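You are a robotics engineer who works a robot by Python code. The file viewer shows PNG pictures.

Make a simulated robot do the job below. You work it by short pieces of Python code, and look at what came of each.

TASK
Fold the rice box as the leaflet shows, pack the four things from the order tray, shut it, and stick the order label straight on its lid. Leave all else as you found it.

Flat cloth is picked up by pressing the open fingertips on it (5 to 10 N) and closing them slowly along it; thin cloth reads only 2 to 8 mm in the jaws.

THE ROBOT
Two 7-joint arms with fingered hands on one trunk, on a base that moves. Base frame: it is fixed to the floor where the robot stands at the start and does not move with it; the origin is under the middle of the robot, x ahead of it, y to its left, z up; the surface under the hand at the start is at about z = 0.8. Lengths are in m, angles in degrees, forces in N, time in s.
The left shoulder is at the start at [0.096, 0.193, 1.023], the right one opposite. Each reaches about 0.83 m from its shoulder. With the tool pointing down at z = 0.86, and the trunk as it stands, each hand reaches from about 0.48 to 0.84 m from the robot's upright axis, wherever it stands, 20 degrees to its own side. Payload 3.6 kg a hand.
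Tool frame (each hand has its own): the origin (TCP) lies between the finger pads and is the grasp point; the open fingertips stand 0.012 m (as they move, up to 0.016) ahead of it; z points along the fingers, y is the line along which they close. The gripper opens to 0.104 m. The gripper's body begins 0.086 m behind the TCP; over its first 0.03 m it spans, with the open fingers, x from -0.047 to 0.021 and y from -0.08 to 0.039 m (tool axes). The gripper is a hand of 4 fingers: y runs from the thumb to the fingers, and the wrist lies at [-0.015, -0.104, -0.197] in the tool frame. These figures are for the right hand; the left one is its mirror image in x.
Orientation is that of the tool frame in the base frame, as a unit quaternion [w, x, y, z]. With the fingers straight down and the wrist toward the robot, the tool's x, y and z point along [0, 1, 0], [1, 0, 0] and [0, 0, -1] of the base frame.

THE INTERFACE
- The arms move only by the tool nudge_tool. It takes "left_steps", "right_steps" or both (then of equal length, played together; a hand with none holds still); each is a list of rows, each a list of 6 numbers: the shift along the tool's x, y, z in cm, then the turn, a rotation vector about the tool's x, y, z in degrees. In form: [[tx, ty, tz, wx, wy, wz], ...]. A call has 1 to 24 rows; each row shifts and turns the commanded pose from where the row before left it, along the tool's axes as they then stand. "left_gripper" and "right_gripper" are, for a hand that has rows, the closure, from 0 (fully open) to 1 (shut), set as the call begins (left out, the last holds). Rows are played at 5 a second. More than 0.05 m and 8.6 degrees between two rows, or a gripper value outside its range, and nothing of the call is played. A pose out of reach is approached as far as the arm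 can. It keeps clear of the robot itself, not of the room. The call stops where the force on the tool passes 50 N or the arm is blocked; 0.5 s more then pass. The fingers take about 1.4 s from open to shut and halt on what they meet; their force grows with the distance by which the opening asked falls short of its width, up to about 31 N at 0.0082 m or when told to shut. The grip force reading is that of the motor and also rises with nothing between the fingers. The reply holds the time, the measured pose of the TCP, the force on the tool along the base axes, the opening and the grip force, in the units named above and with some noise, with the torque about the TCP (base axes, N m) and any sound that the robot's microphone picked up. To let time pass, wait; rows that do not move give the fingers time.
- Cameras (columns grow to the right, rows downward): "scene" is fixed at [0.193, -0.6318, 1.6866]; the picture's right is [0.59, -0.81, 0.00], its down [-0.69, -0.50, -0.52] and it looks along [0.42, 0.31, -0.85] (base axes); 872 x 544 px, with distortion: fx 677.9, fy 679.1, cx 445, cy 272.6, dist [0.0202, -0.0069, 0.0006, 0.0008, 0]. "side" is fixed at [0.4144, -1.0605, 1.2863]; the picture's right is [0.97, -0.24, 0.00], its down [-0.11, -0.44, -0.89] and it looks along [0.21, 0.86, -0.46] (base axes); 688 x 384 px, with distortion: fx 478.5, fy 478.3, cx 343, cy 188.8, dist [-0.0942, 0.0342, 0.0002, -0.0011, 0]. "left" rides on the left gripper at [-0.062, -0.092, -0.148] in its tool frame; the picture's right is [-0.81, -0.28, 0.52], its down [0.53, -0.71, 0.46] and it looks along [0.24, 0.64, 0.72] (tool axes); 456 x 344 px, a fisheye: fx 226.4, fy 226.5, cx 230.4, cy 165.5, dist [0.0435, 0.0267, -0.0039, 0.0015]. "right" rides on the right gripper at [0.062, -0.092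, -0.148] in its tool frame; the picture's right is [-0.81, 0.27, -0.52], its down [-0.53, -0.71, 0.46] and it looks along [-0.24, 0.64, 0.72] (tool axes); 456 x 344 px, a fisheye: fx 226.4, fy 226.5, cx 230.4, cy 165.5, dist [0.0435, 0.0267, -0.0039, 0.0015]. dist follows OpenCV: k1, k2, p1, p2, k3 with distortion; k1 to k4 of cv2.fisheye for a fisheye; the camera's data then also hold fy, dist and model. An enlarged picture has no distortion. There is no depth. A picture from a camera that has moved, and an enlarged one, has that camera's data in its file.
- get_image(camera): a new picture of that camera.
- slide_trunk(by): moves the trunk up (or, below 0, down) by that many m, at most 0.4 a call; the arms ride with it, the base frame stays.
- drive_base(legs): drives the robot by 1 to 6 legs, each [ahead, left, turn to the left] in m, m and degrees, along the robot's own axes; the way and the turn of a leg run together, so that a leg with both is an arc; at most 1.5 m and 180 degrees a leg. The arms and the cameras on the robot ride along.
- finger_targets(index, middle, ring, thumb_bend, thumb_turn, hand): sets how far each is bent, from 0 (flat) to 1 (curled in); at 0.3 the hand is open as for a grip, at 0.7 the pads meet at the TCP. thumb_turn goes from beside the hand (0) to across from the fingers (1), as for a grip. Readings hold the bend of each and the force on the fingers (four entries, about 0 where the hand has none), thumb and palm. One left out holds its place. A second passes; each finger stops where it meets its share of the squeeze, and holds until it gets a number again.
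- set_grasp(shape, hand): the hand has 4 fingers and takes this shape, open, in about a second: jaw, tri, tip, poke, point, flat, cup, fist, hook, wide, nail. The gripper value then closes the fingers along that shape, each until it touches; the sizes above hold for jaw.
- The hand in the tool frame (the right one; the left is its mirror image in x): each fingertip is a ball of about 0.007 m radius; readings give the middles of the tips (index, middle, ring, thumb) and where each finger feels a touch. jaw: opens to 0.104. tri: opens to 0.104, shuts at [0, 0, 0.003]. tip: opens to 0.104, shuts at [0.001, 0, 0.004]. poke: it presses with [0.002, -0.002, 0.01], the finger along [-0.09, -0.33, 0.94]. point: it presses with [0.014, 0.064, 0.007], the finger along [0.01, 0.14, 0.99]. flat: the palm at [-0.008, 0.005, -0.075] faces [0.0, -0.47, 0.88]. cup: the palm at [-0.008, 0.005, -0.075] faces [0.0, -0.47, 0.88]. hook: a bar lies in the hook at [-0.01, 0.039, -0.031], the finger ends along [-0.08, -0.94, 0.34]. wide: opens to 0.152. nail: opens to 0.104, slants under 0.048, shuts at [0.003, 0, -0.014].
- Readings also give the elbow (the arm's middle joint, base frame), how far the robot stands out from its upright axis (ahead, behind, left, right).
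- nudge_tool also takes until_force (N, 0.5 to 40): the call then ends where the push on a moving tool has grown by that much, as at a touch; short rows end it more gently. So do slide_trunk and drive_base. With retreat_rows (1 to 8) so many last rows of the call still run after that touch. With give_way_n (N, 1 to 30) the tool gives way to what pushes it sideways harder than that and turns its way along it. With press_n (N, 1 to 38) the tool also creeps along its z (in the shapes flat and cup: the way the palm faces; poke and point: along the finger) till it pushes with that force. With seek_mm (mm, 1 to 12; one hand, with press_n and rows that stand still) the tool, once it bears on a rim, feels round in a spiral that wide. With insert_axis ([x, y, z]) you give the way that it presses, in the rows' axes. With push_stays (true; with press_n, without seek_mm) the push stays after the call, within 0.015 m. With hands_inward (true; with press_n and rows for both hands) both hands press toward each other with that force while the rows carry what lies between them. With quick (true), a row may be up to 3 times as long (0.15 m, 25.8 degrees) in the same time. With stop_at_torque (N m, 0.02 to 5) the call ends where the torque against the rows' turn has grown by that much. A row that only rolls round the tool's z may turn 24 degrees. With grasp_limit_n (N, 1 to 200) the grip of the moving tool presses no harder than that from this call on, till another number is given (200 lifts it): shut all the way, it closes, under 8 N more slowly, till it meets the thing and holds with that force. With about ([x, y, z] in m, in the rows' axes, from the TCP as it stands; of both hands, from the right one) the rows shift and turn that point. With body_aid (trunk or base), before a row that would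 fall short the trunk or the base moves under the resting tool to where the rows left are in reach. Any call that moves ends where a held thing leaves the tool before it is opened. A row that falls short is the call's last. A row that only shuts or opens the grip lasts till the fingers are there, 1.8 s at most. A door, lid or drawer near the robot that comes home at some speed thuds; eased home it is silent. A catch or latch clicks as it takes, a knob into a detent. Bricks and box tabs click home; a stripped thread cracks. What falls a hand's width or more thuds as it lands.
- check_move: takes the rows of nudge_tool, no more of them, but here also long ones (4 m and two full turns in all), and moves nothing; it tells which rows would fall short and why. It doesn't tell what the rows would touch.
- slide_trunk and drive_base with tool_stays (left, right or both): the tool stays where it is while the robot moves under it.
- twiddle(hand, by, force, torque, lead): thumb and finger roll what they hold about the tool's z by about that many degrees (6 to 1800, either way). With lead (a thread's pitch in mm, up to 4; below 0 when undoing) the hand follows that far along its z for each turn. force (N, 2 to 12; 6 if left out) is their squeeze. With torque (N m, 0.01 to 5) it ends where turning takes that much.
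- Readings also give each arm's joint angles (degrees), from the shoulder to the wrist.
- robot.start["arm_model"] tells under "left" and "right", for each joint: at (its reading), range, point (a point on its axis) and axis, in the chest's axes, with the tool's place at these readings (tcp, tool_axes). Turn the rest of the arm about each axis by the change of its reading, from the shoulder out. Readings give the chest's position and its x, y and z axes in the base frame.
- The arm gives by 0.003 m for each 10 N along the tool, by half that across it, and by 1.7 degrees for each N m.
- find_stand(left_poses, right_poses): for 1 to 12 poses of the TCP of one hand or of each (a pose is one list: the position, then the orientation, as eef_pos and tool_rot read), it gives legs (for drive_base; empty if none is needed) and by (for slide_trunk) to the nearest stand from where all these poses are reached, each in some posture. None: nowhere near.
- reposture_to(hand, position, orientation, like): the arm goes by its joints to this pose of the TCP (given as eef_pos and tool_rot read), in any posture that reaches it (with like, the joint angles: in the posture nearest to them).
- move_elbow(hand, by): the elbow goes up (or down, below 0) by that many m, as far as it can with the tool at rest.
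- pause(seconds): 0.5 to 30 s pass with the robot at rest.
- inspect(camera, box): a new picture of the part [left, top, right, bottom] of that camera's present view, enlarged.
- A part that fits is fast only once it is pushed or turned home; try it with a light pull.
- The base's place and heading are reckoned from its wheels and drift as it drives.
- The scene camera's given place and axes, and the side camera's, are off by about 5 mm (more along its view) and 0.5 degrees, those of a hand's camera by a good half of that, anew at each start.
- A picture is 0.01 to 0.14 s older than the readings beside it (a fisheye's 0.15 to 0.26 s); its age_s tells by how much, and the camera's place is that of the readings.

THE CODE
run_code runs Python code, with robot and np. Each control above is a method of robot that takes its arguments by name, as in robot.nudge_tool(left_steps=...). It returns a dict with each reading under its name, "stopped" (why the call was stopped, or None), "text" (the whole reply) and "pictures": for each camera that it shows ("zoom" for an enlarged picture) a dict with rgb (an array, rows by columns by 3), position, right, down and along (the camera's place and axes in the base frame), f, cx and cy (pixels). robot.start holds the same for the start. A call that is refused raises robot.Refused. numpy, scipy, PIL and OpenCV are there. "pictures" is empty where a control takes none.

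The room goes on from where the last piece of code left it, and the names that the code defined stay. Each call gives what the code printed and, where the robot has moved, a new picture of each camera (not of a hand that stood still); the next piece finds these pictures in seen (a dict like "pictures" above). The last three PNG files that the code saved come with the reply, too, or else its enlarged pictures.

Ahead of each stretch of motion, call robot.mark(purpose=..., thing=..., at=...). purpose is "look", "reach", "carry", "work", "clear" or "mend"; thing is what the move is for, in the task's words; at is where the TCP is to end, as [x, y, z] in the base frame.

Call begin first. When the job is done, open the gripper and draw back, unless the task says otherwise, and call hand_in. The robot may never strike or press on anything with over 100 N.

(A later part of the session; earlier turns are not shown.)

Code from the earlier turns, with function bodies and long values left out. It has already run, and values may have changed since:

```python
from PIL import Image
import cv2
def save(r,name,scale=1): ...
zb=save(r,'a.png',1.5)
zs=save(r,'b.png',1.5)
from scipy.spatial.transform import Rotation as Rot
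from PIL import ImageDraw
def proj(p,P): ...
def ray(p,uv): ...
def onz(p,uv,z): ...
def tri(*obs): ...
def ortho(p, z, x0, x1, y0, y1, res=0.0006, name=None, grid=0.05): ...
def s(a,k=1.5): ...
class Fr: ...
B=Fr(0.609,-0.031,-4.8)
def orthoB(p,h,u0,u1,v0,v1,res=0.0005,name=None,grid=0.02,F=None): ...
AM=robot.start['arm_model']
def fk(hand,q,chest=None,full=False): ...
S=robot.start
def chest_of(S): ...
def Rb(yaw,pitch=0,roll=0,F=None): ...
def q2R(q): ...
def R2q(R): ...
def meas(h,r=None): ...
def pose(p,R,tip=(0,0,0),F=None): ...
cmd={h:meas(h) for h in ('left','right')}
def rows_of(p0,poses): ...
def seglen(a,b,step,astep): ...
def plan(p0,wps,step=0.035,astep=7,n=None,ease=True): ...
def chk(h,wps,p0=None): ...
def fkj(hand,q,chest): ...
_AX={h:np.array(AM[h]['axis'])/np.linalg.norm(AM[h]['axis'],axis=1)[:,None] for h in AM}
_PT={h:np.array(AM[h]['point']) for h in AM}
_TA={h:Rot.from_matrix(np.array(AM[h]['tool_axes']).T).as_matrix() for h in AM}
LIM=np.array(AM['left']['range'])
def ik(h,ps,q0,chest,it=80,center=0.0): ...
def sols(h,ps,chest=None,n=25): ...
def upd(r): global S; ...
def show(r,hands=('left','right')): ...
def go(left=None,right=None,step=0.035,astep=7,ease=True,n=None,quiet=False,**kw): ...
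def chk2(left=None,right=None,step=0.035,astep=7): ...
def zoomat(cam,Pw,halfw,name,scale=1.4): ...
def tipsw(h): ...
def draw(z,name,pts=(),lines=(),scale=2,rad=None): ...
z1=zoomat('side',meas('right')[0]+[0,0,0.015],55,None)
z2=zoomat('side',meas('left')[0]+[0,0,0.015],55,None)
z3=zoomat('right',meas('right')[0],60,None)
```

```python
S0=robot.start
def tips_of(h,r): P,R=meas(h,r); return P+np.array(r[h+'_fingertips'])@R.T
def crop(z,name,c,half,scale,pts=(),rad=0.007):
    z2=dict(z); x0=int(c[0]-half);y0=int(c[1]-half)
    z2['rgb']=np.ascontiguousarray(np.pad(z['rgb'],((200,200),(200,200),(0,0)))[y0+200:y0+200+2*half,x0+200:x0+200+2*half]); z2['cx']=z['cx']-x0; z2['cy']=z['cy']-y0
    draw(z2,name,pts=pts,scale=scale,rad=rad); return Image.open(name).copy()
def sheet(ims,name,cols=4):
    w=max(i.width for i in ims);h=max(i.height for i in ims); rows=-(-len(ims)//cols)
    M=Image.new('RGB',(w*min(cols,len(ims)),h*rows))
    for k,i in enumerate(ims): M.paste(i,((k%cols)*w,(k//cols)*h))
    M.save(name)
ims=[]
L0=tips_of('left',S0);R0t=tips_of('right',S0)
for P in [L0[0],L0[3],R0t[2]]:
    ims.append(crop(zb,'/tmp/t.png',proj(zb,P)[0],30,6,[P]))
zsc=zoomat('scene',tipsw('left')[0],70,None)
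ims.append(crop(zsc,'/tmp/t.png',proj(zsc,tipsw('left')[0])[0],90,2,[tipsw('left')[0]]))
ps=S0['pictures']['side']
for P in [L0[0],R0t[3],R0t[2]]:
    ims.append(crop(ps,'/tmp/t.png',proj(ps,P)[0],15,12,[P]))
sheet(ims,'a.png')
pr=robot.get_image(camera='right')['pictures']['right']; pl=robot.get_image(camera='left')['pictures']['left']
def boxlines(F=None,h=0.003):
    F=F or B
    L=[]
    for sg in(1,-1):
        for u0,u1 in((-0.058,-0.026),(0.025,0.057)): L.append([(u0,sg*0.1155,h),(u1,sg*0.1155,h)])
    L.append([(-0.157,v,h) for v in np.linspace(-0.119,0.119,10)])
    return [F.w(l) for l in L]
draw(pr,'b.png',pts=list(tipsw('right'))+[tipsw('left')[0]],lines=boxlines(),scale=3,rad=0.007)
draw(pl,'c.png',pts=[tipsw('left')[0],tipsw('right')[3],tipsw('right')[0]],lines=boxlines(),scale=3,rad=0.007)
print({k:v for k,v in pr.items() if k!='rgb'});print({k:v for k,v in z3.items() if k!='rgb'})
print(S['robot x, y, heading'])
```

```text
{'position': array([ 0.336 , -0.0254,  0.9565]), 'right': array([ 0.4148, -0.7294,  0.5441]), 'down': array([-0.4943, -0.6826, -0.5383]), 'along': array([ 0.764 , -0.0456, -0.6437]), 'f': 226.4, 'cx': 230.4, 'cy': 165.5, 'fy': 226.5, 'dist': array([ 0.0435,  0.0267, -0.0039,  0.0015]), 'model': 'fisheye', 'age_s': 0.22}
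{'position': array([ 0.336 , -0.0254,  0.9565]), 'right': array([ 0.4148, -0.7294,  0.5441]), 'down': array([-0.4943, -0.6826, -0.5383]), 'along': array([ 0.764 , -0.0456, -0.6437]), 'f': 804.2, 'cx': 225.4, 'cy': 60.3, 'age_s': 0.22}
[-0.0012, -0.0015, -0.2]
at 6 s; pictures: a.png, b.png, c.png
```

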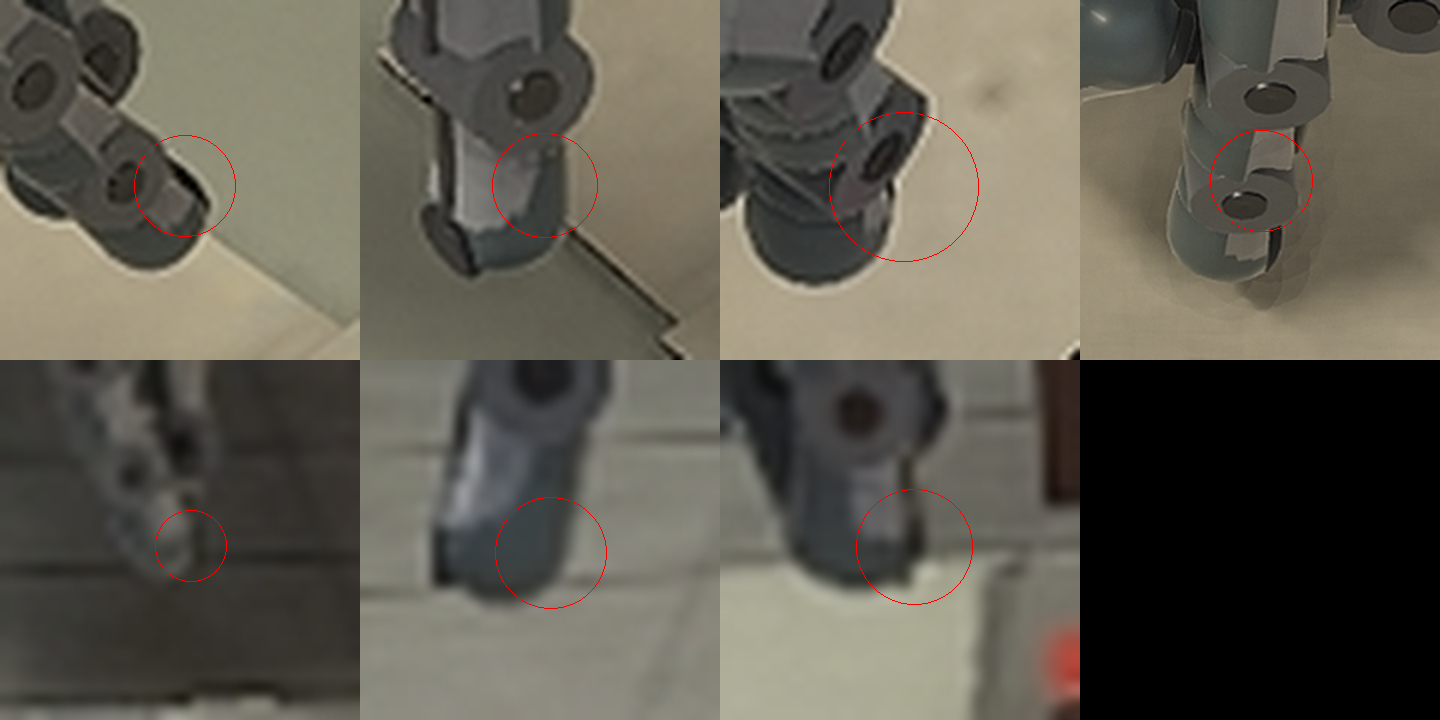

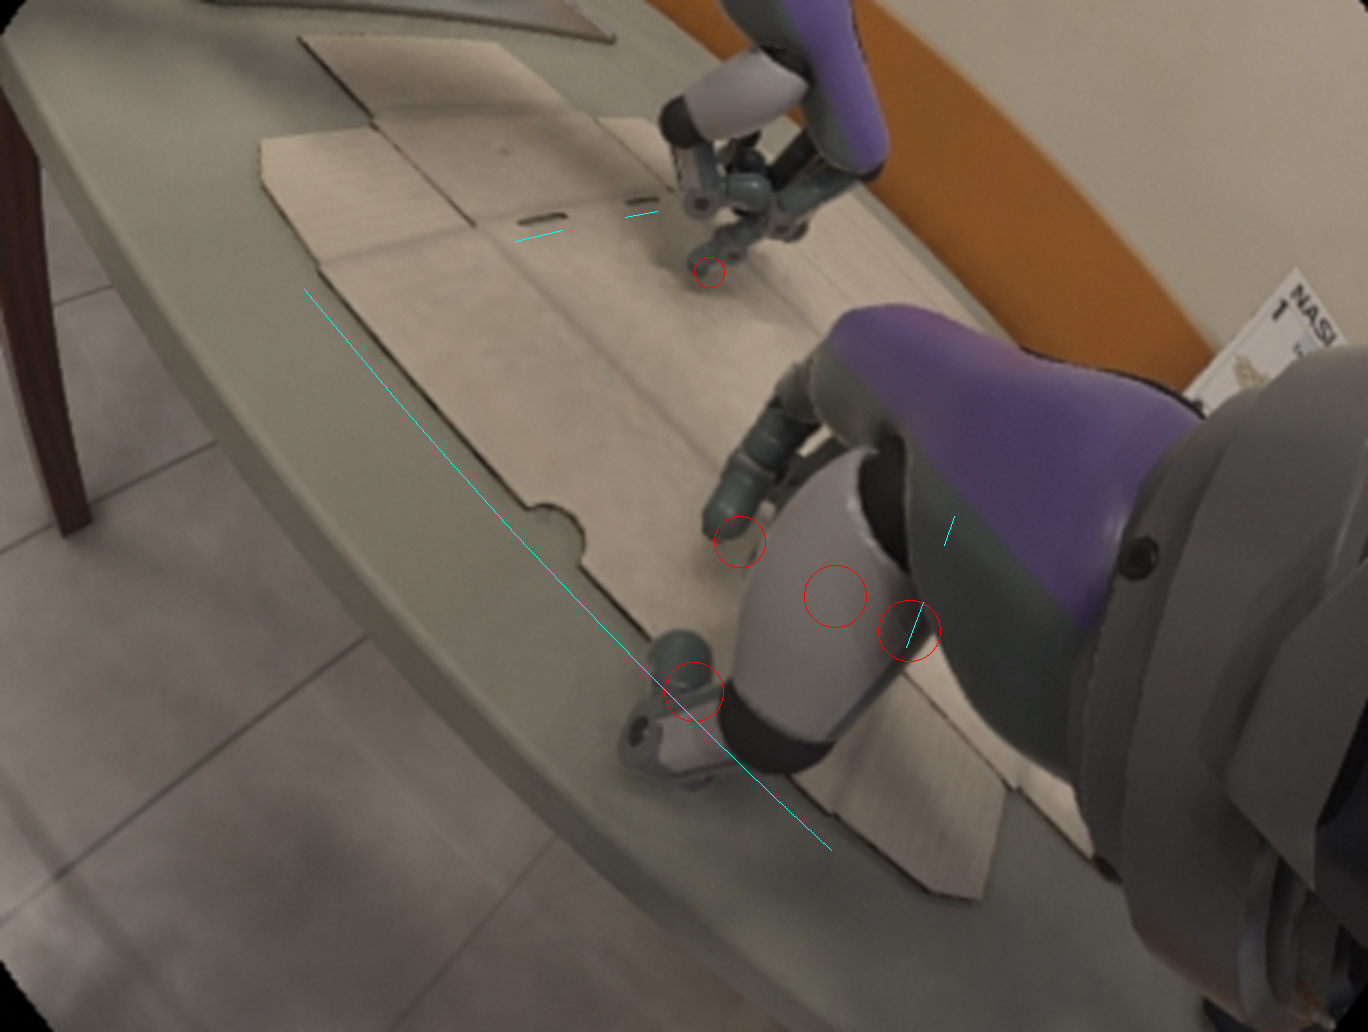

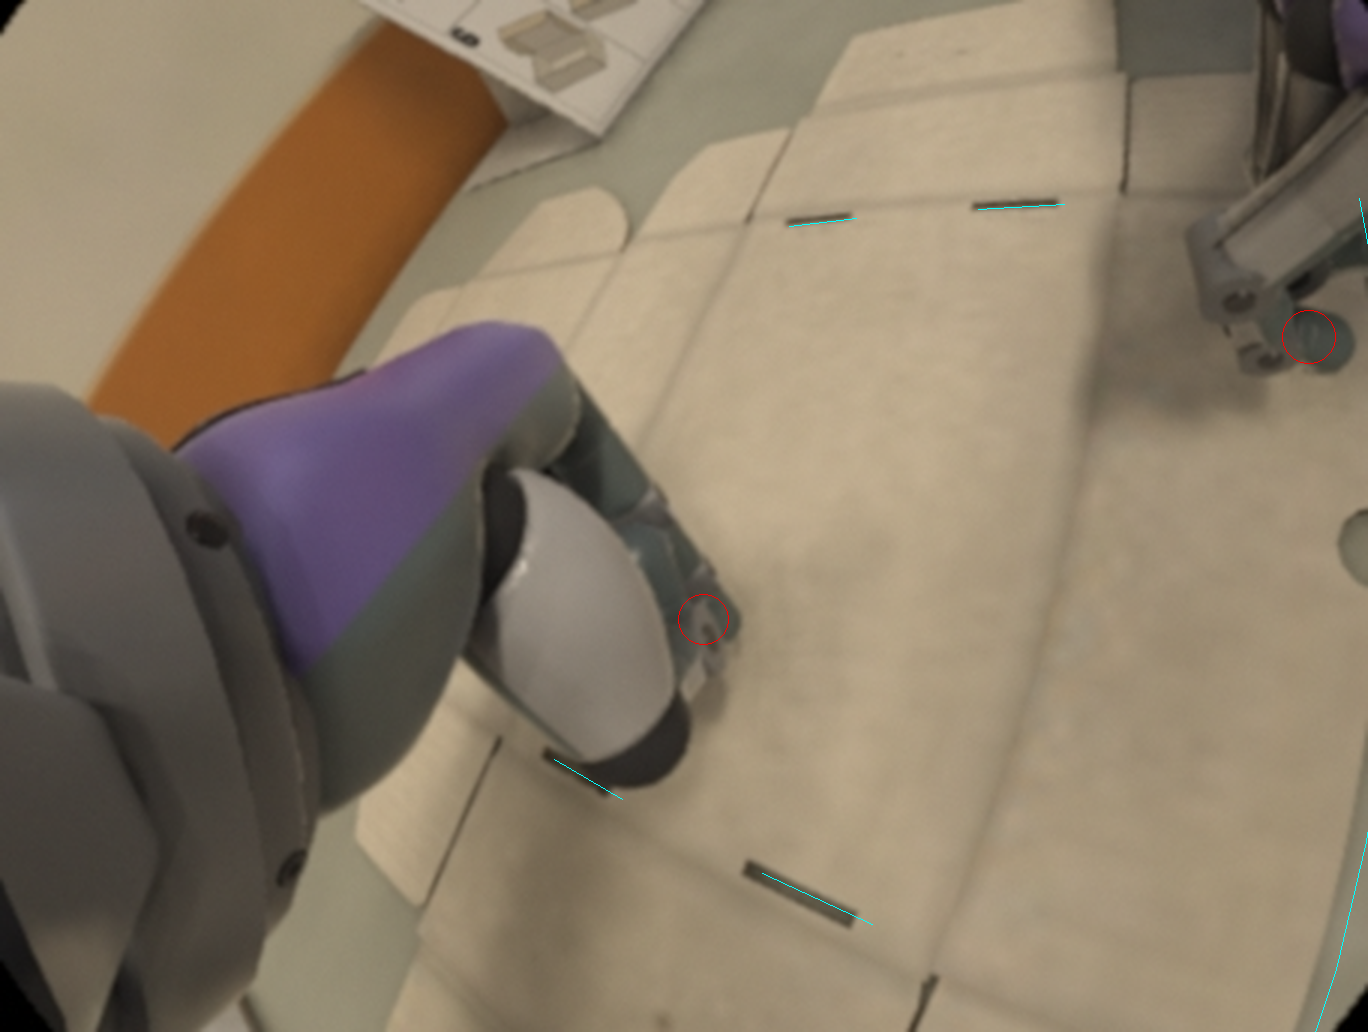

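```python
from scipy.optimize import least_squares
CAL={c:np.zeros(6) for c in('scene','side','left','right')}
def cor(p,cam,cal=None):
    c=(cal or CAL)[cam]; A=np.stack([p['right'],p['down'],p['along']],1); U,_,Vt=np.linalg.svd(A); A=U@Vt
    A2=A@Rot.from_rotvec(c[3:]).as_matrix(); q=dict(p); q['position']=p['position']+A@c[:3]; q['right'],q['down'],q['along']=A2.T
    return q
RT=tipsw('right');LT=tipsw('left')
KN=[] # known point obs: (pic,cam,P,uv,sigma_px)
def kn(p,cam,P,off,sig): KN.append((p,cam,P,proj(p,P)[0]+np.array(off),sig))
kn(zb,'scene',L0[0],(-35/6,31/6),1.2);kn(zb,'scene',L0[3],(-39/6,27/6),1.2);kn(zb,'scene',R0t[2],(-87/6,28/6),1.7);kn(zsc,'scene',LT[0],(-20.5,24),4)
kn(ps,'side',L0[0],(-34/12,-3/12),.6);kn(ps,'side',R0t[3],(-4,-10/12),.7);kn(ps,'side',R0t[2],(-61/12,-17/12),.7)
kn(z1,'side',RT[3],(-11,-4.5),2.7);kn(z1,'side',RT[2],(-14,-3),2.7);kn(z2,'side',LT[0],(-14,2),2.7);kn(z2,'side',LT[3],(-15.5,.5),2.7)
kn(z3,'right',RT[3],(-15,-37.5),4);kn(z3,'right',RT[0],(-12,-32),4);kn(pr,'right',LT[0],(-7/3,-2),1.2);kn(pl,'left',RT[0],(17/3,2),1.5)
PC={'zb':(zb,'scene',1.5,1.0),'zs':(zs,'side',1.5,0.8),'pr':(pr,'right',3,.7),'pl':(pl,'left',3,.7),'z3':(z3,'right',2,2)}
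FT={'A':dict(zb=(366,407),zs=(257,238),pr=(518,222),pl=(855,921)),'B':dict(zb=(409,377),zs=(301,235),pr=(567,215),pl=(746,867)),
'C':dict(zb=(471,329),zs=(370,231),pr=(627,203),pl=(608,794)),'D':dict(zb=(511,301),zs=(412,228),pr=(658,199),pl=(544,753)),
'E':dict(zb=(773,494),zs=(466,369),pl=(786,222)),'F':dict(zb=(733,527),zs=(414,373),pl=(851,216)),'G':dict(zs=(333,379),pl=(972,206)),'H':dict(zs=(280,382),pl=(1059,202)),
'I':dict(zs=(120,306),z3=(58,147)),'J':dict(zs=(120,320),z3=(184,282)),'K':dict(zb=(181,421),pr=(261,140)),'L':dict(zb=(188,448),pr=(262,177)),'M':dict(zs=(226,161),pr=(302,36)),
'N':dict(zs=(148,456),pr=(981,896)),'O':dict(zs=(126,436),pr=(931,888)),'P':dict(zb=(1002,636),zs=(545,507)),'Q':dict(zb=(826,808),zs=(276,529)),'R':dict(zb=(1092,335),zs=(843,391)),'T':dict(zb=(691,76),zs=(677,181))}
names=list(FT); cams=list(CAL)
def px(uv,k): return (np.array(uv)+0.5)/k-0.5
x0=np.r_[np.zeros(24),0.803,np.concatenate([onz(PC[list(FT[n])[0]][0],px(list(FT[n].values())[0],PC[list(FT[n])[0]][2]),0.803)[:2] for n in names])]
def res(x):
    cal={c:x[6*i:6*i+6] for i,c in enumerate(cams)}; R_=[]
    for c in cams:
        sp,sa=(0.005,0.5) if c in('scene','side') else (0.0035,0.3)
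        R_+=list(cal[c][:3]/np.array([sp,sp,sp*1.5]))+list(np.degrees(cal[c][3:])/sa)
    for p,c,P,uv,sg in KN: R_+=list((proj(cor(p,c,cal),P)[0]-uv)/sg)
    cp={k:cor(v[0],v[1],cal) for k,v in PC.items()}
    for i,n in enumerate(names):
        P=np.r_[x[25+2*i:27+2*i],x[24]]
        for k,uv in FT[n].items(): R_+=list((proj(cp[k],P)[0]-px(uv,PC[k][2]))/PC[k][3])
    return np.array(R_)
sol=least_squares(res,x0,x_scale=0.001,loss='soft_l1'); x=sol.x; rr=res(x)
for i,c in enumerate(cams): CAL[c]=x[6*i:6*i+6]; print(c,(CAL[c][:3]*1000).round(1),np.degrees(CAL[c][3:]).round(2))
print('z',x[24],'rms',np.sqrt((rr**2).mean()),np.round(rr[24:54],1),np.round(rr[54:],1))
PT={n:np.r_[x[25+2*i:27+2*i],x[24]] for i,n in enumerate(names)}
for n in names: print(n,(B.b(PT[n])*1000).round(1))
```

```text
scene [ 8.9  1.4 -3. ] [ 0.35 -0.09 -0.25]
side [ 8.   2.5 -2.2] [ 0.09 -0.11 -0.06]
left [-2.7 -0.2  1.9] [-0.19 -0.09 -0.36]
right [ 2.9  5.3 -3.2] [-0.37  0.06  0.01]
z 0.8027253384002521 rms 0.536305930486276 [-0.3  0.4 -0.1  0.1  0.5  0.   0.2 -1.4  0.8  0.2  0.2  0.   1.1  0.9
 -1.4  0.6 -0.6  0.1  0.1 -1.3  0.6 -0.7 -0.   0.1 -0.5  0.9  0.  -1.9
 -0.  -0.8] [ 0.5 -0.1 -0.3 -0.5  0.4  0.9 -0.   0.5 -0.2 -0.3  0.  -0.  -0.3  0.1
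  0.1 -0.2  0.3 -0.2  0.  -0.4 -0.4  0.2  0.2 -0.  -0.5  0.   0.4  0.3
  0.1  0.   0.1 -0.  -0.1  0.5  0.   0.2 -0.4  0.2  0.1  0.4  0.2 -0.5
  0.2  0.2 -0.1 -0.1 -0.1 -0.1 -0.2  0.3 -0.2  0.1 -0.8  0.4  0.3 -0.5
 -1.3  0.5  0.4 -0.6 -0.1 -0.4 -0.1  0.6  0.1  0.6  0.1 -0.7  0.5  0.6
 -0.6  0.1  0.5 -0.5 -0.2  0.8  0.1 -0.3  0.   0.2  0.1 -0.  -0.1 -0.1
 -0.1 -0.3 -0.1  0.3  0.2  0.2 -0.1 -0.4 -0.4  0.1  0.3  0.4]
A [-50.8 117.1   2.7]
B [-18.1 116.5   2.7]
C [ 33.5 117.2   2.7]
D [ 65.3 116.5   2.7]
E [  65.2 -117.6    2.7]
F [  32.6 -116.9    2.7]
G [ -18.4 -117.7    2.7]
H [ -51.3 -117.3    2.7]
I [-150.1   10.5    2.7]
J [-150.3  -12.1    2.7]
K [-132.3  194.2    2.7]
L [-142.9  172.7    2.7]
M [-65.2 282.6   2.7]
N [-131.8 -195.8    2.7]
O [-144.5 -170.4    2.7]
P [  79.3 -285.3    2.7]
Q [ -65.8 -285.2    2.7]
R [ 287.8 -181.7    2.7]
T [288.5 180.7   2.7]
at 6 s; pictures: none, as the robot has not moved
```

```python
o=B.w((0.0072,-0.0003,0)); B=Fr(o[0],o[1],-4.8)
_zoomat=zoomat
def zoomat(cam,Pw,halfw,name=None,scale=1.5): return cor(_zoomat(cam,Pw,halfw,name,scale),cam)
def pic(cam): return cor(robot.get_image(camera=cam)['pictures'][cam],cam)
def onplane(p,uv,P0,n):
    o,d=ray(p,uv); return o+d*((P0-o)@n)/(d@n)
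P,R=meas('right')
def tl(p,cam,uv,xx,k=2): return ((onplane(cor(p,cam),px(uv,k),P+R[:,0]*xx,R[:,0])-P)@R*1000).round(1)
print('thumb disc outer',tl(z1,'side',(440,467),-0.0055),' inner',tl(z3,'right',(322,697),0.010))
print('thumb ball',tl(z1,'side',(539,422),0.002),'nail front',tl(z1,'side',(574,461),-0.002),'nail rear',tl(z1,'side',(537,472),-0.002), 'disc bottom',tl(z1,'side',(432,507),-0.0055))
print('idx nail front',tl(z1,'side',(770,395),-0.002),tl(z1,'side',(808,392),-0.002))
print('ring: ball',tl(z1,'side',(628,251),-0.025),'nail tip',tl(z1,'side',(581,246),-0.029),'nail rear',tl(z1,'side',(599,291),-0.029),'dip',tl(z1,'side',(681,346),-0.032),'pip',tl(z1,'side',(836,328),-0.037))
z=zoomat('side',tipsw('right')[3]+[0.015,0,0],25,'a.png',2)
z=zoomat('left',tipsw('right')[0],40,'b.png',2)
```

```text
thumb disc outer [ -5.5 -44.1 -16.9]  inner [ 10.  -48.6 -24. ]
thumb ball [  2.  -23.1 -15.6] nail front [ -2.  -19.5  -7.9] nail rear [ -2.  -26.5  -8.1] disc bottom [ -5.5 -47.2  -9.8]
idx nail front [-2.  18.8 -8.1] [-2.  25.9 -6.2]
ring: ball [-25.   -6.8 -55.4] nail tip [-29.  -15.7 -61. ] nail rear [-29.  -14.4 -51.7] dip [-32.   -3.1 -38.1] pip [-37.   23.7 -34.5]
at 6 s; pictures: a.png, b.png
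```

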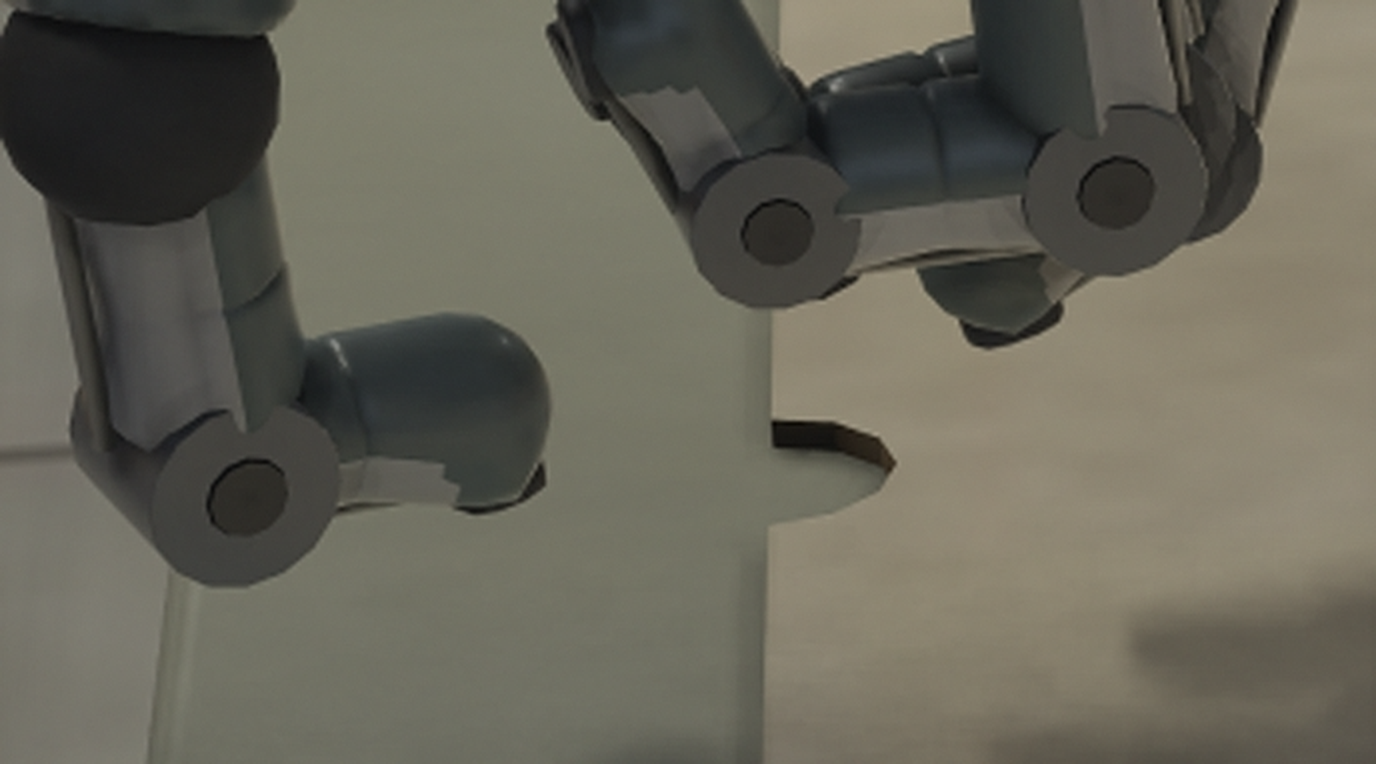

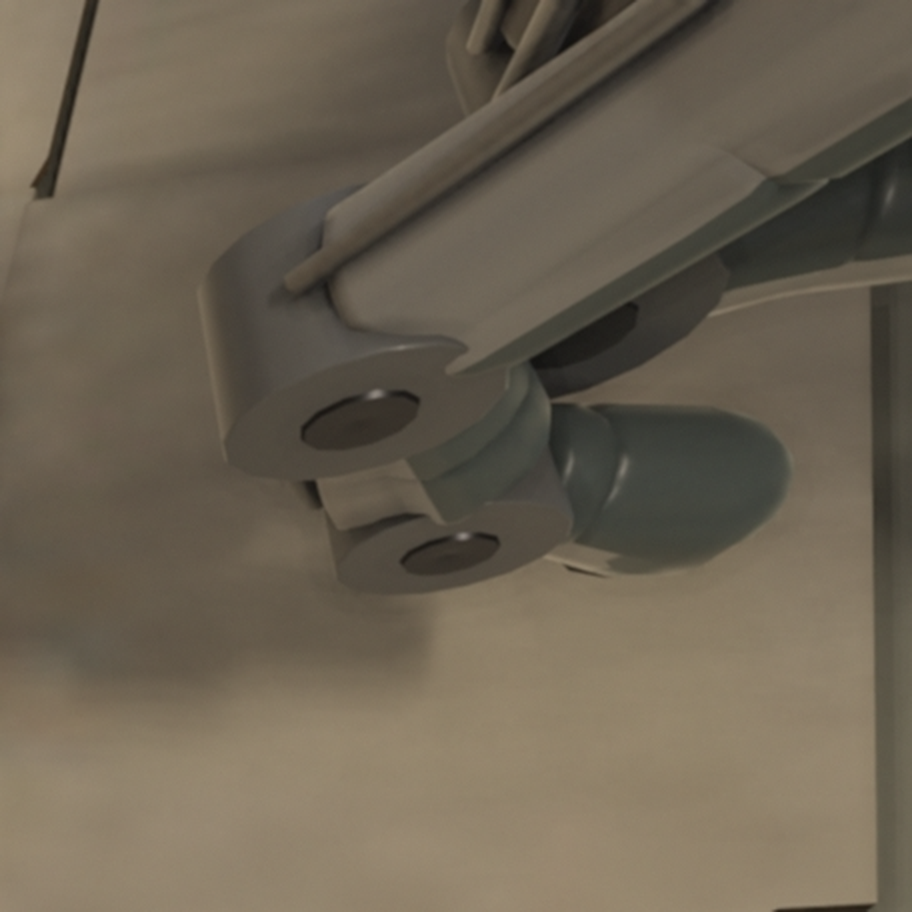

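```python
def still(n): return [[0,0,0,0,0,0]]*n
def press(h,N,n=5,stay=True,axis=None,rows=None,quiet=False,**kw):
    a={h+'_steps':rows or still(n)}
    if axis is not None: kw['insert_axis']=[float(v) for v in meas(h)[1].T@np.array(axis,float)]
    if stay: kw['push_stays']=True
    r=upd(robot.nudge_tool(**a,press_n=N,**kw)); cmd[h]=meas(h)
    if not quiet: show(r,[h])
    return r
robot.mark(purpose='reach',thing='rice box base (hold it down)',at=B.w((0.003,0.06,0.012)).tolist())
r=go(left=[(cmd['left'][0]+[0,0,-0.009],cmd['left'][1])],n=1,quiet=True)
r=press('left',12,n=6); print([l for l in r['text'].split('\n') if 'touch' in l])
NT=np.array([0.002,-0.0185,-0.008])  # thumb nail front, right hand
robot.mark(purpose='reach',thing='front wall edge',at=pose((-0.166,-0.04,0.0),Rb(20,7),NT)[0].tolist())
r=go(right=[pose((-0.166,-0.04,0.002),Rb(20,7),NT)],step=0.012,quiet=True)
r=press('right',3,n=5,stay=False); print([l for l in r['text'].split('\n') if 'touch' in l])
P,R=meas('right'); print('nail',B.b(P+R@NT)*1000); show(r)
z=zoomat('side',tipsw('right')[3]+[0.015,0,0],30,'a.png',1.5)
```

```text
left tcp(box mm) [ 3.2 60.  13.7] F(box) [ 1.5 -1.1 14. ] open 0.0001 ff [12.9, 0.1, 0.0, 0.0, 0.1, 0.0] q [107, 29, -63, 86, 70, -68, 1]
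    tips(box mm) [[2.8, 57.7, 10.8], [6.5, 69.3, 60.3], [15.8, 82.1, 68.8], [-2.9, 58.3, 54.4]]
    ["left joints allow a turn about the tool's z of: [70.0, -150.0]"]
['left_touch: [[-0.0055, 0.004, 0.0111], -, -, -]']
right tcp(box mm) [-146.6  -33.9   -5. ] F(box) [-1.   1.8  3.9] open 0.0332 ff [0.0, 0.0, 0.1, 0.0, 3.9, 0.0] q [-34, 141, 60, 138, 39, -67, 100]
    tips(box mm) [[-127.8, -24.8, 12.1], [-152.2, -45.8, 41.6], [-151.0, -62.4, 49.0], [-171.4, -41.0, 8.1]]
    ["right joints allow a turn about the tool's z of: [20.0, -50.0]"]
['left_touch: [[-0.0049, 0.0006, 0.0087], -, -, -]', 'right_touch: [-, -, -, [-0.0021, -0.0271, -0.0082]]']
nail [-165.46014208  -38.59724755    0.78143925]
left tcp(box mm) [ 1.7 61.9 12.9] F(box) [ 3.1 -4.  10.4] open 0.0001 ff [10.6, 0.0, 0.0, 0.0, 0.0, 0.0] q [108, 29, -62, 87, 70, -68, 2]
    tips(box mm) [[-1.0, 60.4, 11.2], [5.0, 71.1, 59.5], [14.2, 83.9, 68.0], [-4.4, 60.1, 53.6]]
right tcp(box mm) [-146.6  -33.9   -5. ] F(box) [-1.   1.8  3.9] open 0.0332 ff [0.0, 0.0, 0.1, 0.0, 3.9, 0.0] q [-34, 141, 60, 138, 39, -67, 100]
    tips(box mm) [[-127.8, -24.8, 12.1], [-152.2, -45.8, 41.6], [-151.0, -62.4, 49.0], [-171.4, -41.0, 8.1]]
    ["right joints allow a turn about the tool's z of: [20.0, -50.0]"]
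at 11 s; pictures: scene, right, left, side, a.png
```

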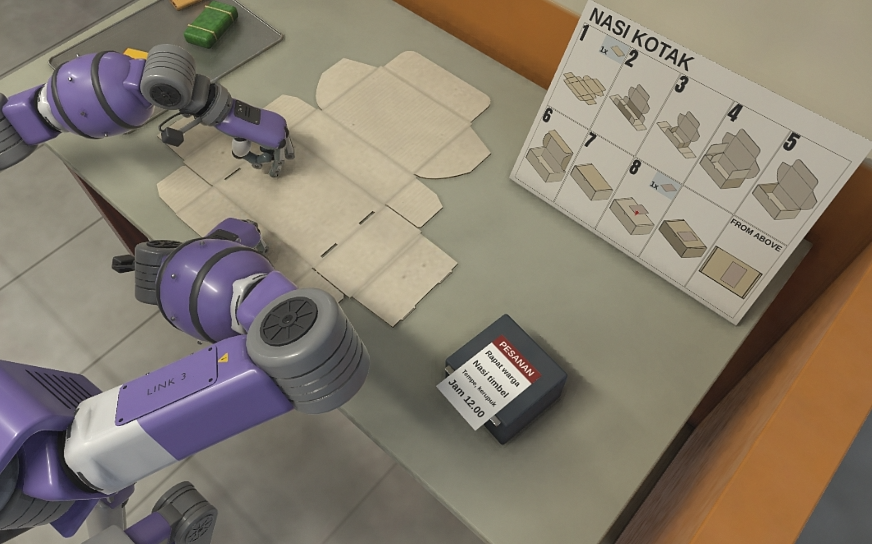

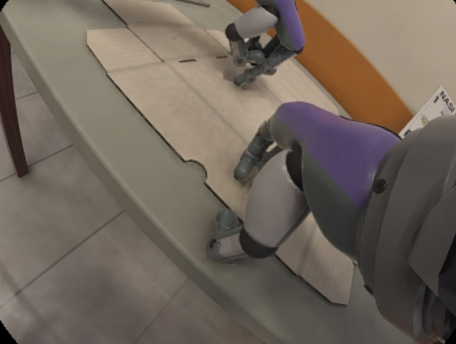

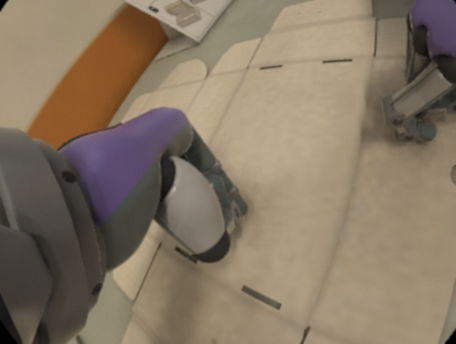

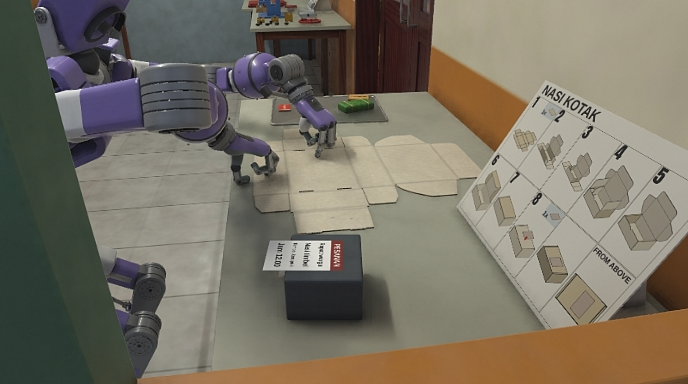

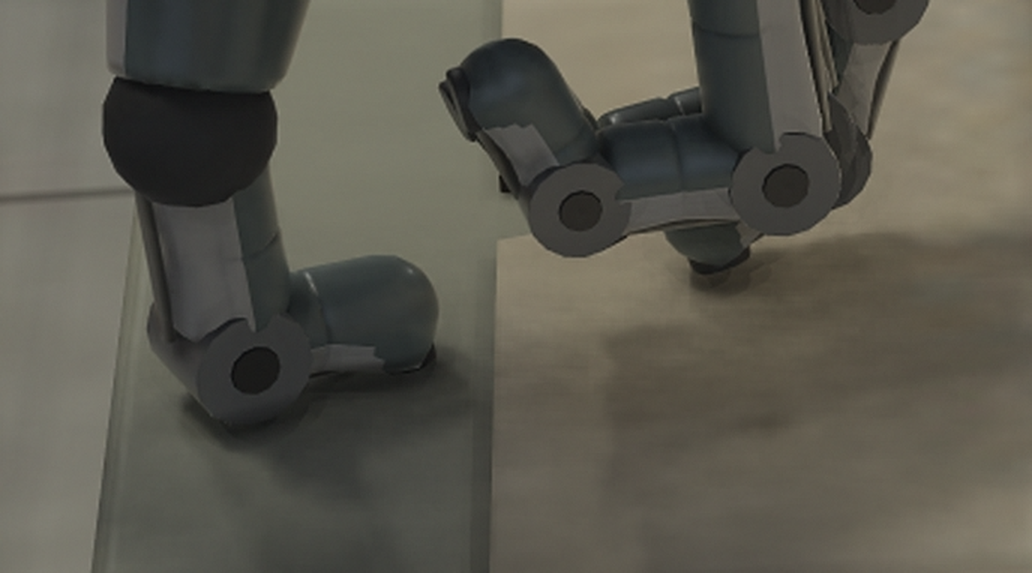

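```python
def touch(h):
    r=S.get(h+'_touch'); return r
def rel(h,d,F=None): 
    return (cmd[h][0]+(F or B).R@np.array(d,float),cmd[h][1])
def brief(h,r,tip=None):
    P,R=meas(h); t=[l for l in r['text'].split('\n') if l.startswith(h+'_touch')]
    print(h,'pt',(B.b(P+R@np.array(tip if tip is not None else (0,0,0)))*1000).round(1),'F',(np.array(S[h+'_ft_force'])@B.R).round(1),S[h+'_finger forces'],t,r['stopped'] or '')
robot.mark(purpose='work',thing='front wall (fold up)',at=pose((-0.06,-0.04,0.06),Rb(20,7),NT)[0].tolist())
r=go(right=[rel('right',(0.008,0,0))],n=3,quiet=True); brief('right',r,NT)
for k in range(3):
    F=np.array(S['right_ft_force'])@B.R
    if F[0]<-5: break
    r=go(right=[rel('right',(0.0015,0,0))],n=1,quiet=True); brief('right',r,NT)
brief('left',r); print(S['right_fingertips'])
z=zoomat('side',tipsw('right')[3]+[0.015,0,0],30,'a.png',1.5)
z=zoomat('right',tipsw('right')[3]+[0.01,0,0],45,'b.png',2)
```

```text
right pt [-159.1  -39.3    1. ] F [-0.9 -1.   3.2] [0.1, 0.0, 0.0, 0.0, 2.9, 0.0] ['right_touch: [-, -, -, [-0.0021, -0.0268, -0.0085]]'] 
right pt [-158.8  -39.2    1.5] F [-3.7 -0.9  4.8] [0.0, 0.0, 0.0, 0.1, 6.6, 0.0] ['right_touch: [-, -, -, [-0.0019, -0.0249, -0.0074]]'] 
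right pt [-158.2  -38.9    2.5] F [-5.  -1.   5.5] [0.1, 0.1, 0.1, 0.0, 8.0, 0.0] ['right_touch: [-, -, -, [-0.0012, -0.0251, -0.007]]'] 
left pt [ 2.  62.5  9.3] F [-0.4 -0.2 11.7] [11.8, 0.1, 0.1, 0.1, 0.0, 0.1] ['left_touch: [[-0.0072, -0.0104, 0.0063], -, -, -]'] 
[[0.0022, 0.0227, -0.0145], [-0.0091, -0.0038, -0.0474], [-0.0251, -0.0074, -0.0554], [0.0025, -0.0242, -0.0153]]
at 13 s; pictures: scene, right, left, side, a.png, b.png
```

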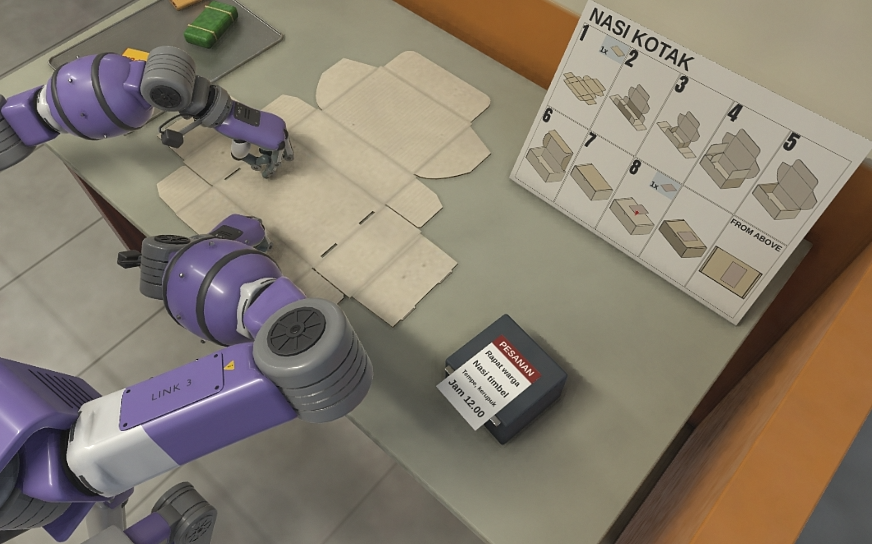

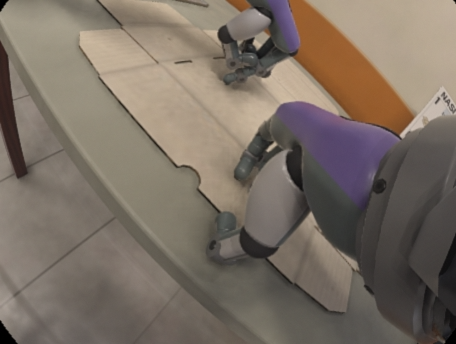

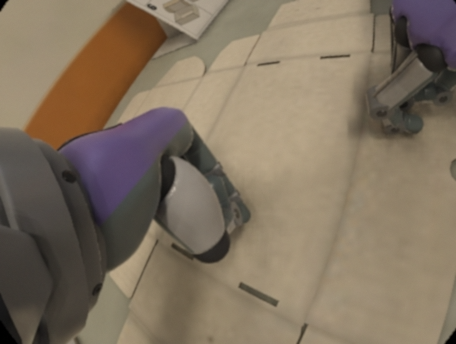

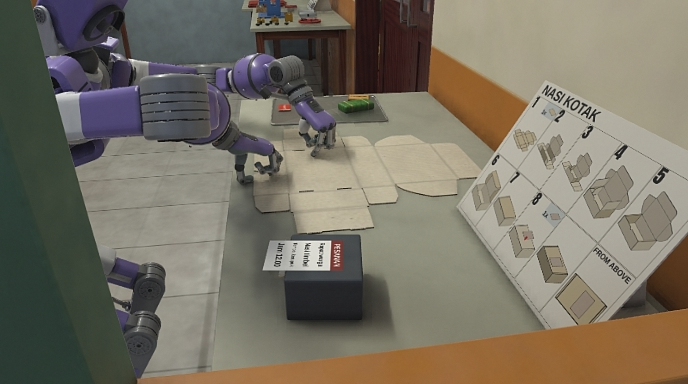

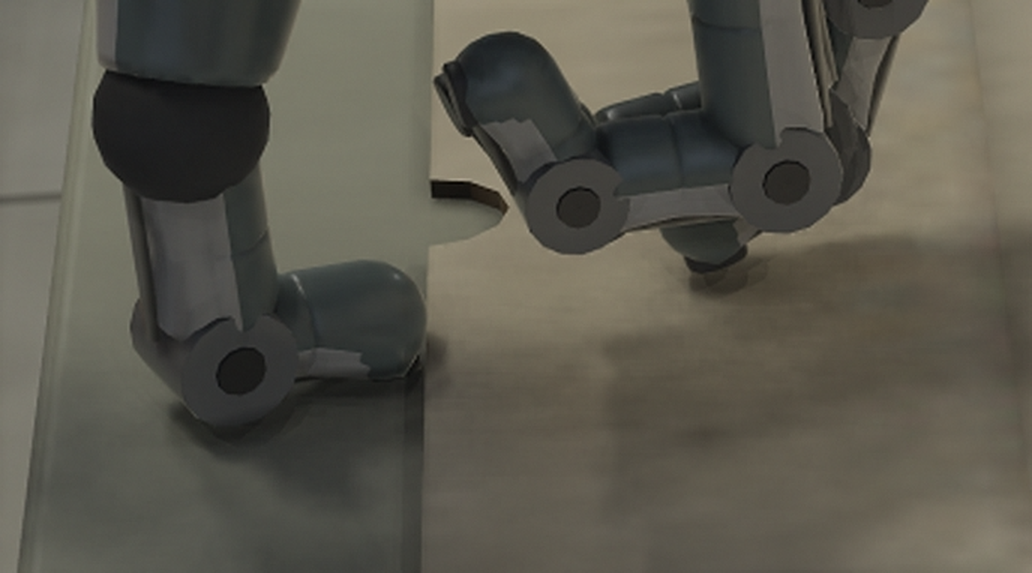

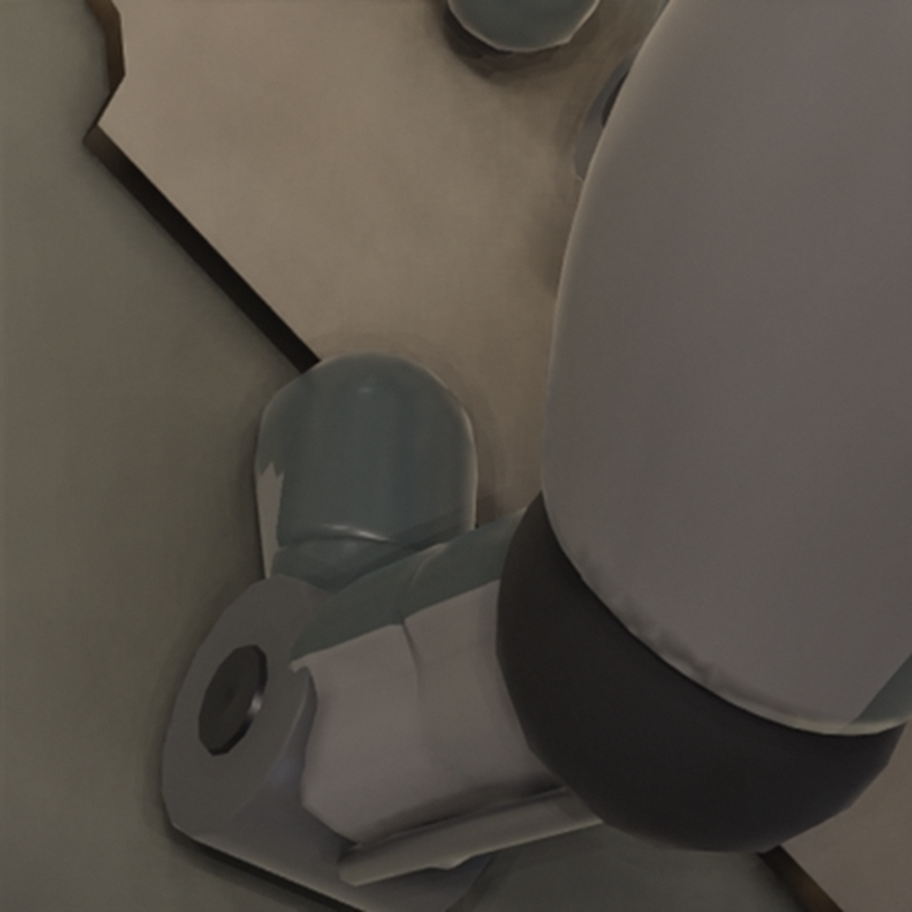

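```python
r=go(right=[rel('right',(0.0008,0,0.004)),rel('right',(0.0022,0,0.013))],n=4,ease=False,quiet=True); brief('right',r,NT)
brief('left',r); print(S['right_fingertips'])
z=zoomat('side',tipsw('right')[3]+[0.025,-0.05,0],50,'a.png',1.5)
z=zoomat('right',tipsw('right')[3]+[0.01,0,0],45,'b.png',2)
```

```text
right pt [-151.7  -40.5   12.4] F [ 0.2 -1.2  0. ] [0.0, 0.1, 0.0, 0.0, 0.1, 0.0] [] 
left pt [ 1.3 63.4 10.2] F [ 0.1 -0.5 13.8] [13.6, 0.0, 0.1, 0.0, 0.1, 0.0] ['left_touch: [[-0.0073, -0.0102, 0.0063], -, -, -]'] 
[[0.0022, 0.0227, -0.0145], [-0.0091, -0.0038, -0.0474], [-0.0251, -0.0074, -0.0554], [0.0004, -0.0217, -0.0155]]
at 15 s; pictures: scene, right, side, a.png, b.png
```

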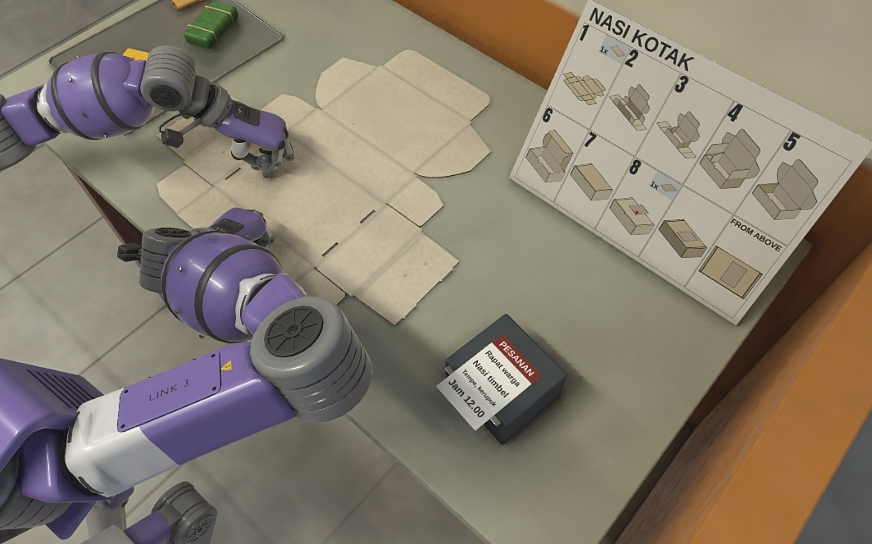

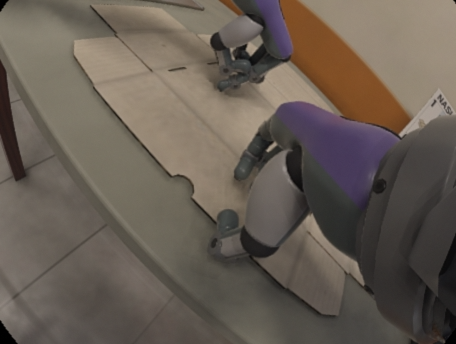

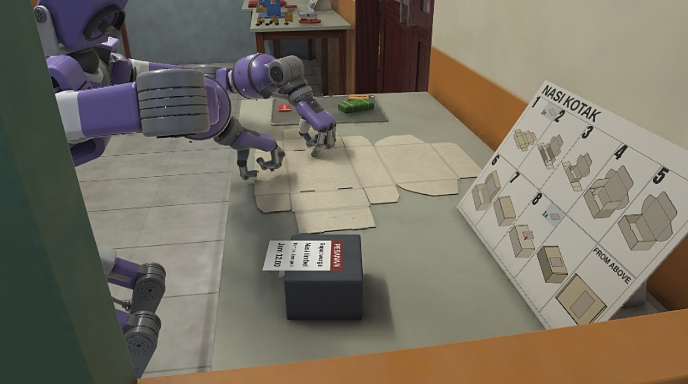

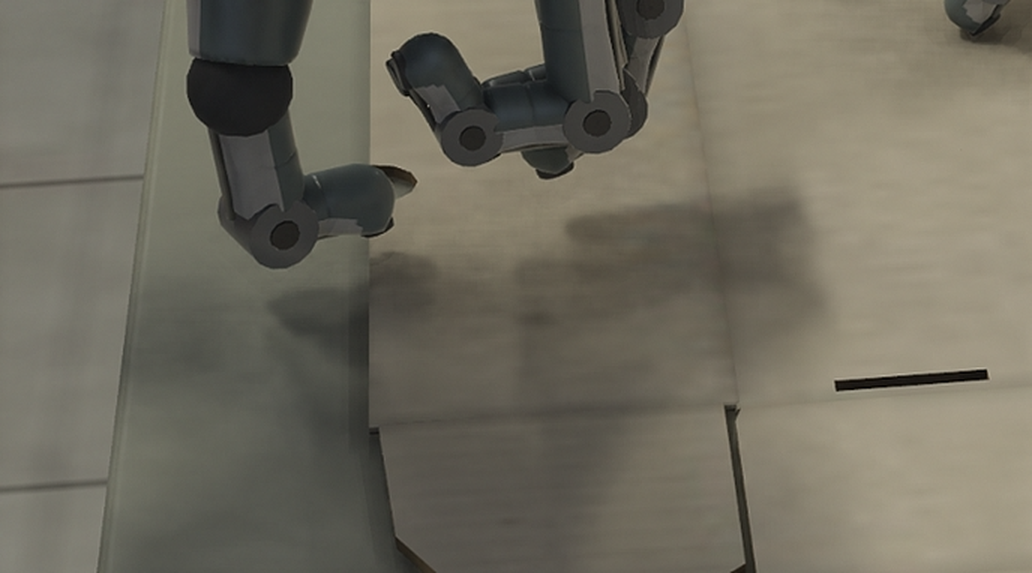

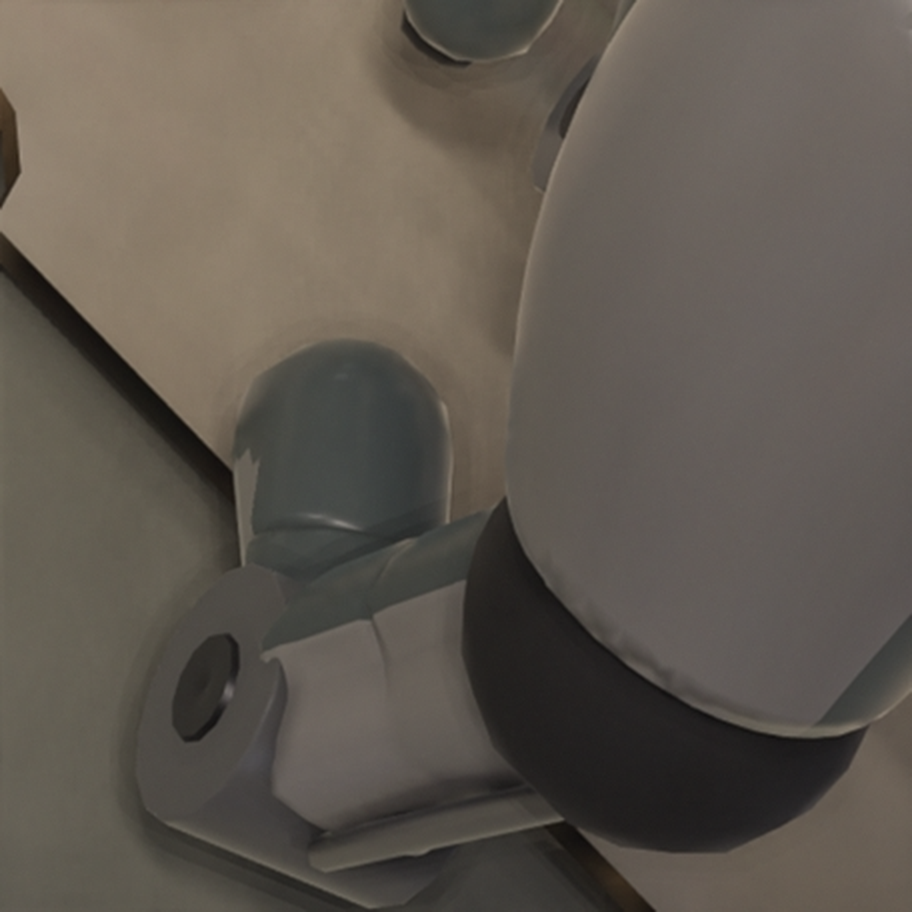

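```python
SLOTS=[(-0.0418,0.117),(0.0418,0.117),(-0.0418,-0.117),(0.0418,-0.117)]
def find_slots(cams=('scene','side'),F=None,verbose=True):
    F=F or B; obs=[]
    for c in cams:
        z=zoomat(c,F.w((0,0,0)),125 if c=='scene' else 90)
        for k,(u,v) in enumerate(SLOTS):
            im=orthoB(z,0.0027,u-0.03,u+0.03,v-0.018,v+0.018,res=0.0004,grid=0,F=F).astype(float).mean(2)
            bg=np.median(im); m=(im<bg*0.62).astype(np.uint8)
            n,lab,st,ce=cv2.connectedComponentsWithStats(m)
            for j in range(1,n):
                if 72<st[j,3]<92 and st[j,2]<24 and st[j,1]>0 and st[j,1]+st[j,3]<im.shape[0]:
                    p=(u+0.03-ce[j,1]*0.0004,v+0.018-ce[j,0]*0.0004); obs.append((k,c,p))
    if verbose: print([(k,c,(np.array(p)-SLOTS[k]).round(4).tolist()) for k,c,p in obs])
    A=np.array([SLOTS[k] for k,c,p in obs]); Q=np.array([p for k,c,p in obs])
    a=A-A.mean(0);q=Q-Q.mean(0); th=np.arctan2((a[:,0]*q[:,1]-a[:,1]*q[:,0]).sum(),(a*q).sum())
    Rm=np.array([[np.cos(th),-np.sin(th)],[np.sin(th),np.cos(th)]]); t=Q.mean(0)-Rm@A.mean(0)
    o=F.w((t[0],t[1],0)); print('shift',(t*1000).round(1),'turn %.2f'%np.degrees(th))
    return Fr(o[0],o[1],F.deg+np.degrees(th))
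B=find_slots(); print(B.o,B.deg)
TH=np.array([-0.0005,-0.0592,0.0022])
def front_arc(th,r,off,v=-0.025):
    a=np.radians(th); return (-0.079-r*np.cos(a)-off*np.sin(a), v, 0.0027+r*np.sin(a)-off*np.cos(a))
for yaw in (10,20):
    chk2(left=[rel('left',(0,0,0.03)),pose((0.025,0.035,0.02),Rb(-85))],
      right=[rel('right',(0,0,0.025)),pose((-0.172,-0.025,0.007),Rb(yaw,-12),TH),pose((-0.162,-0.025,0.008),Rb(yaw,18),TH),pose(front_arc(45,0.078,0.005),Rb(yaw,25),TH),pose(front_arc(90,0.07,0.01),Rb(yaw,35),TH),pose(front_arc(120,0.07,0.01),Rb(yaw,45),TH)])
```

```text
[(0, 'scene', [0.0008, 0.0]), (2, 'scene', [0.0019, -0.0]), (3, 'scene', [0.0022, 0.0006]), (0, 'side', [0.001, 0.0001]), (2, 'side', [0.0021, -0.0002]), (3, 'side', [0.0022, 0.0006])]
shift [1.5 0.3] turn 0.32
[ 0.6176409  -0.03176757  0.8       ] -4.483646155182234
['every row is in reach']
['every row is in reach']
at 15 s; pictures: scene, side, 057_zoom.png, 058_zoom.png
```

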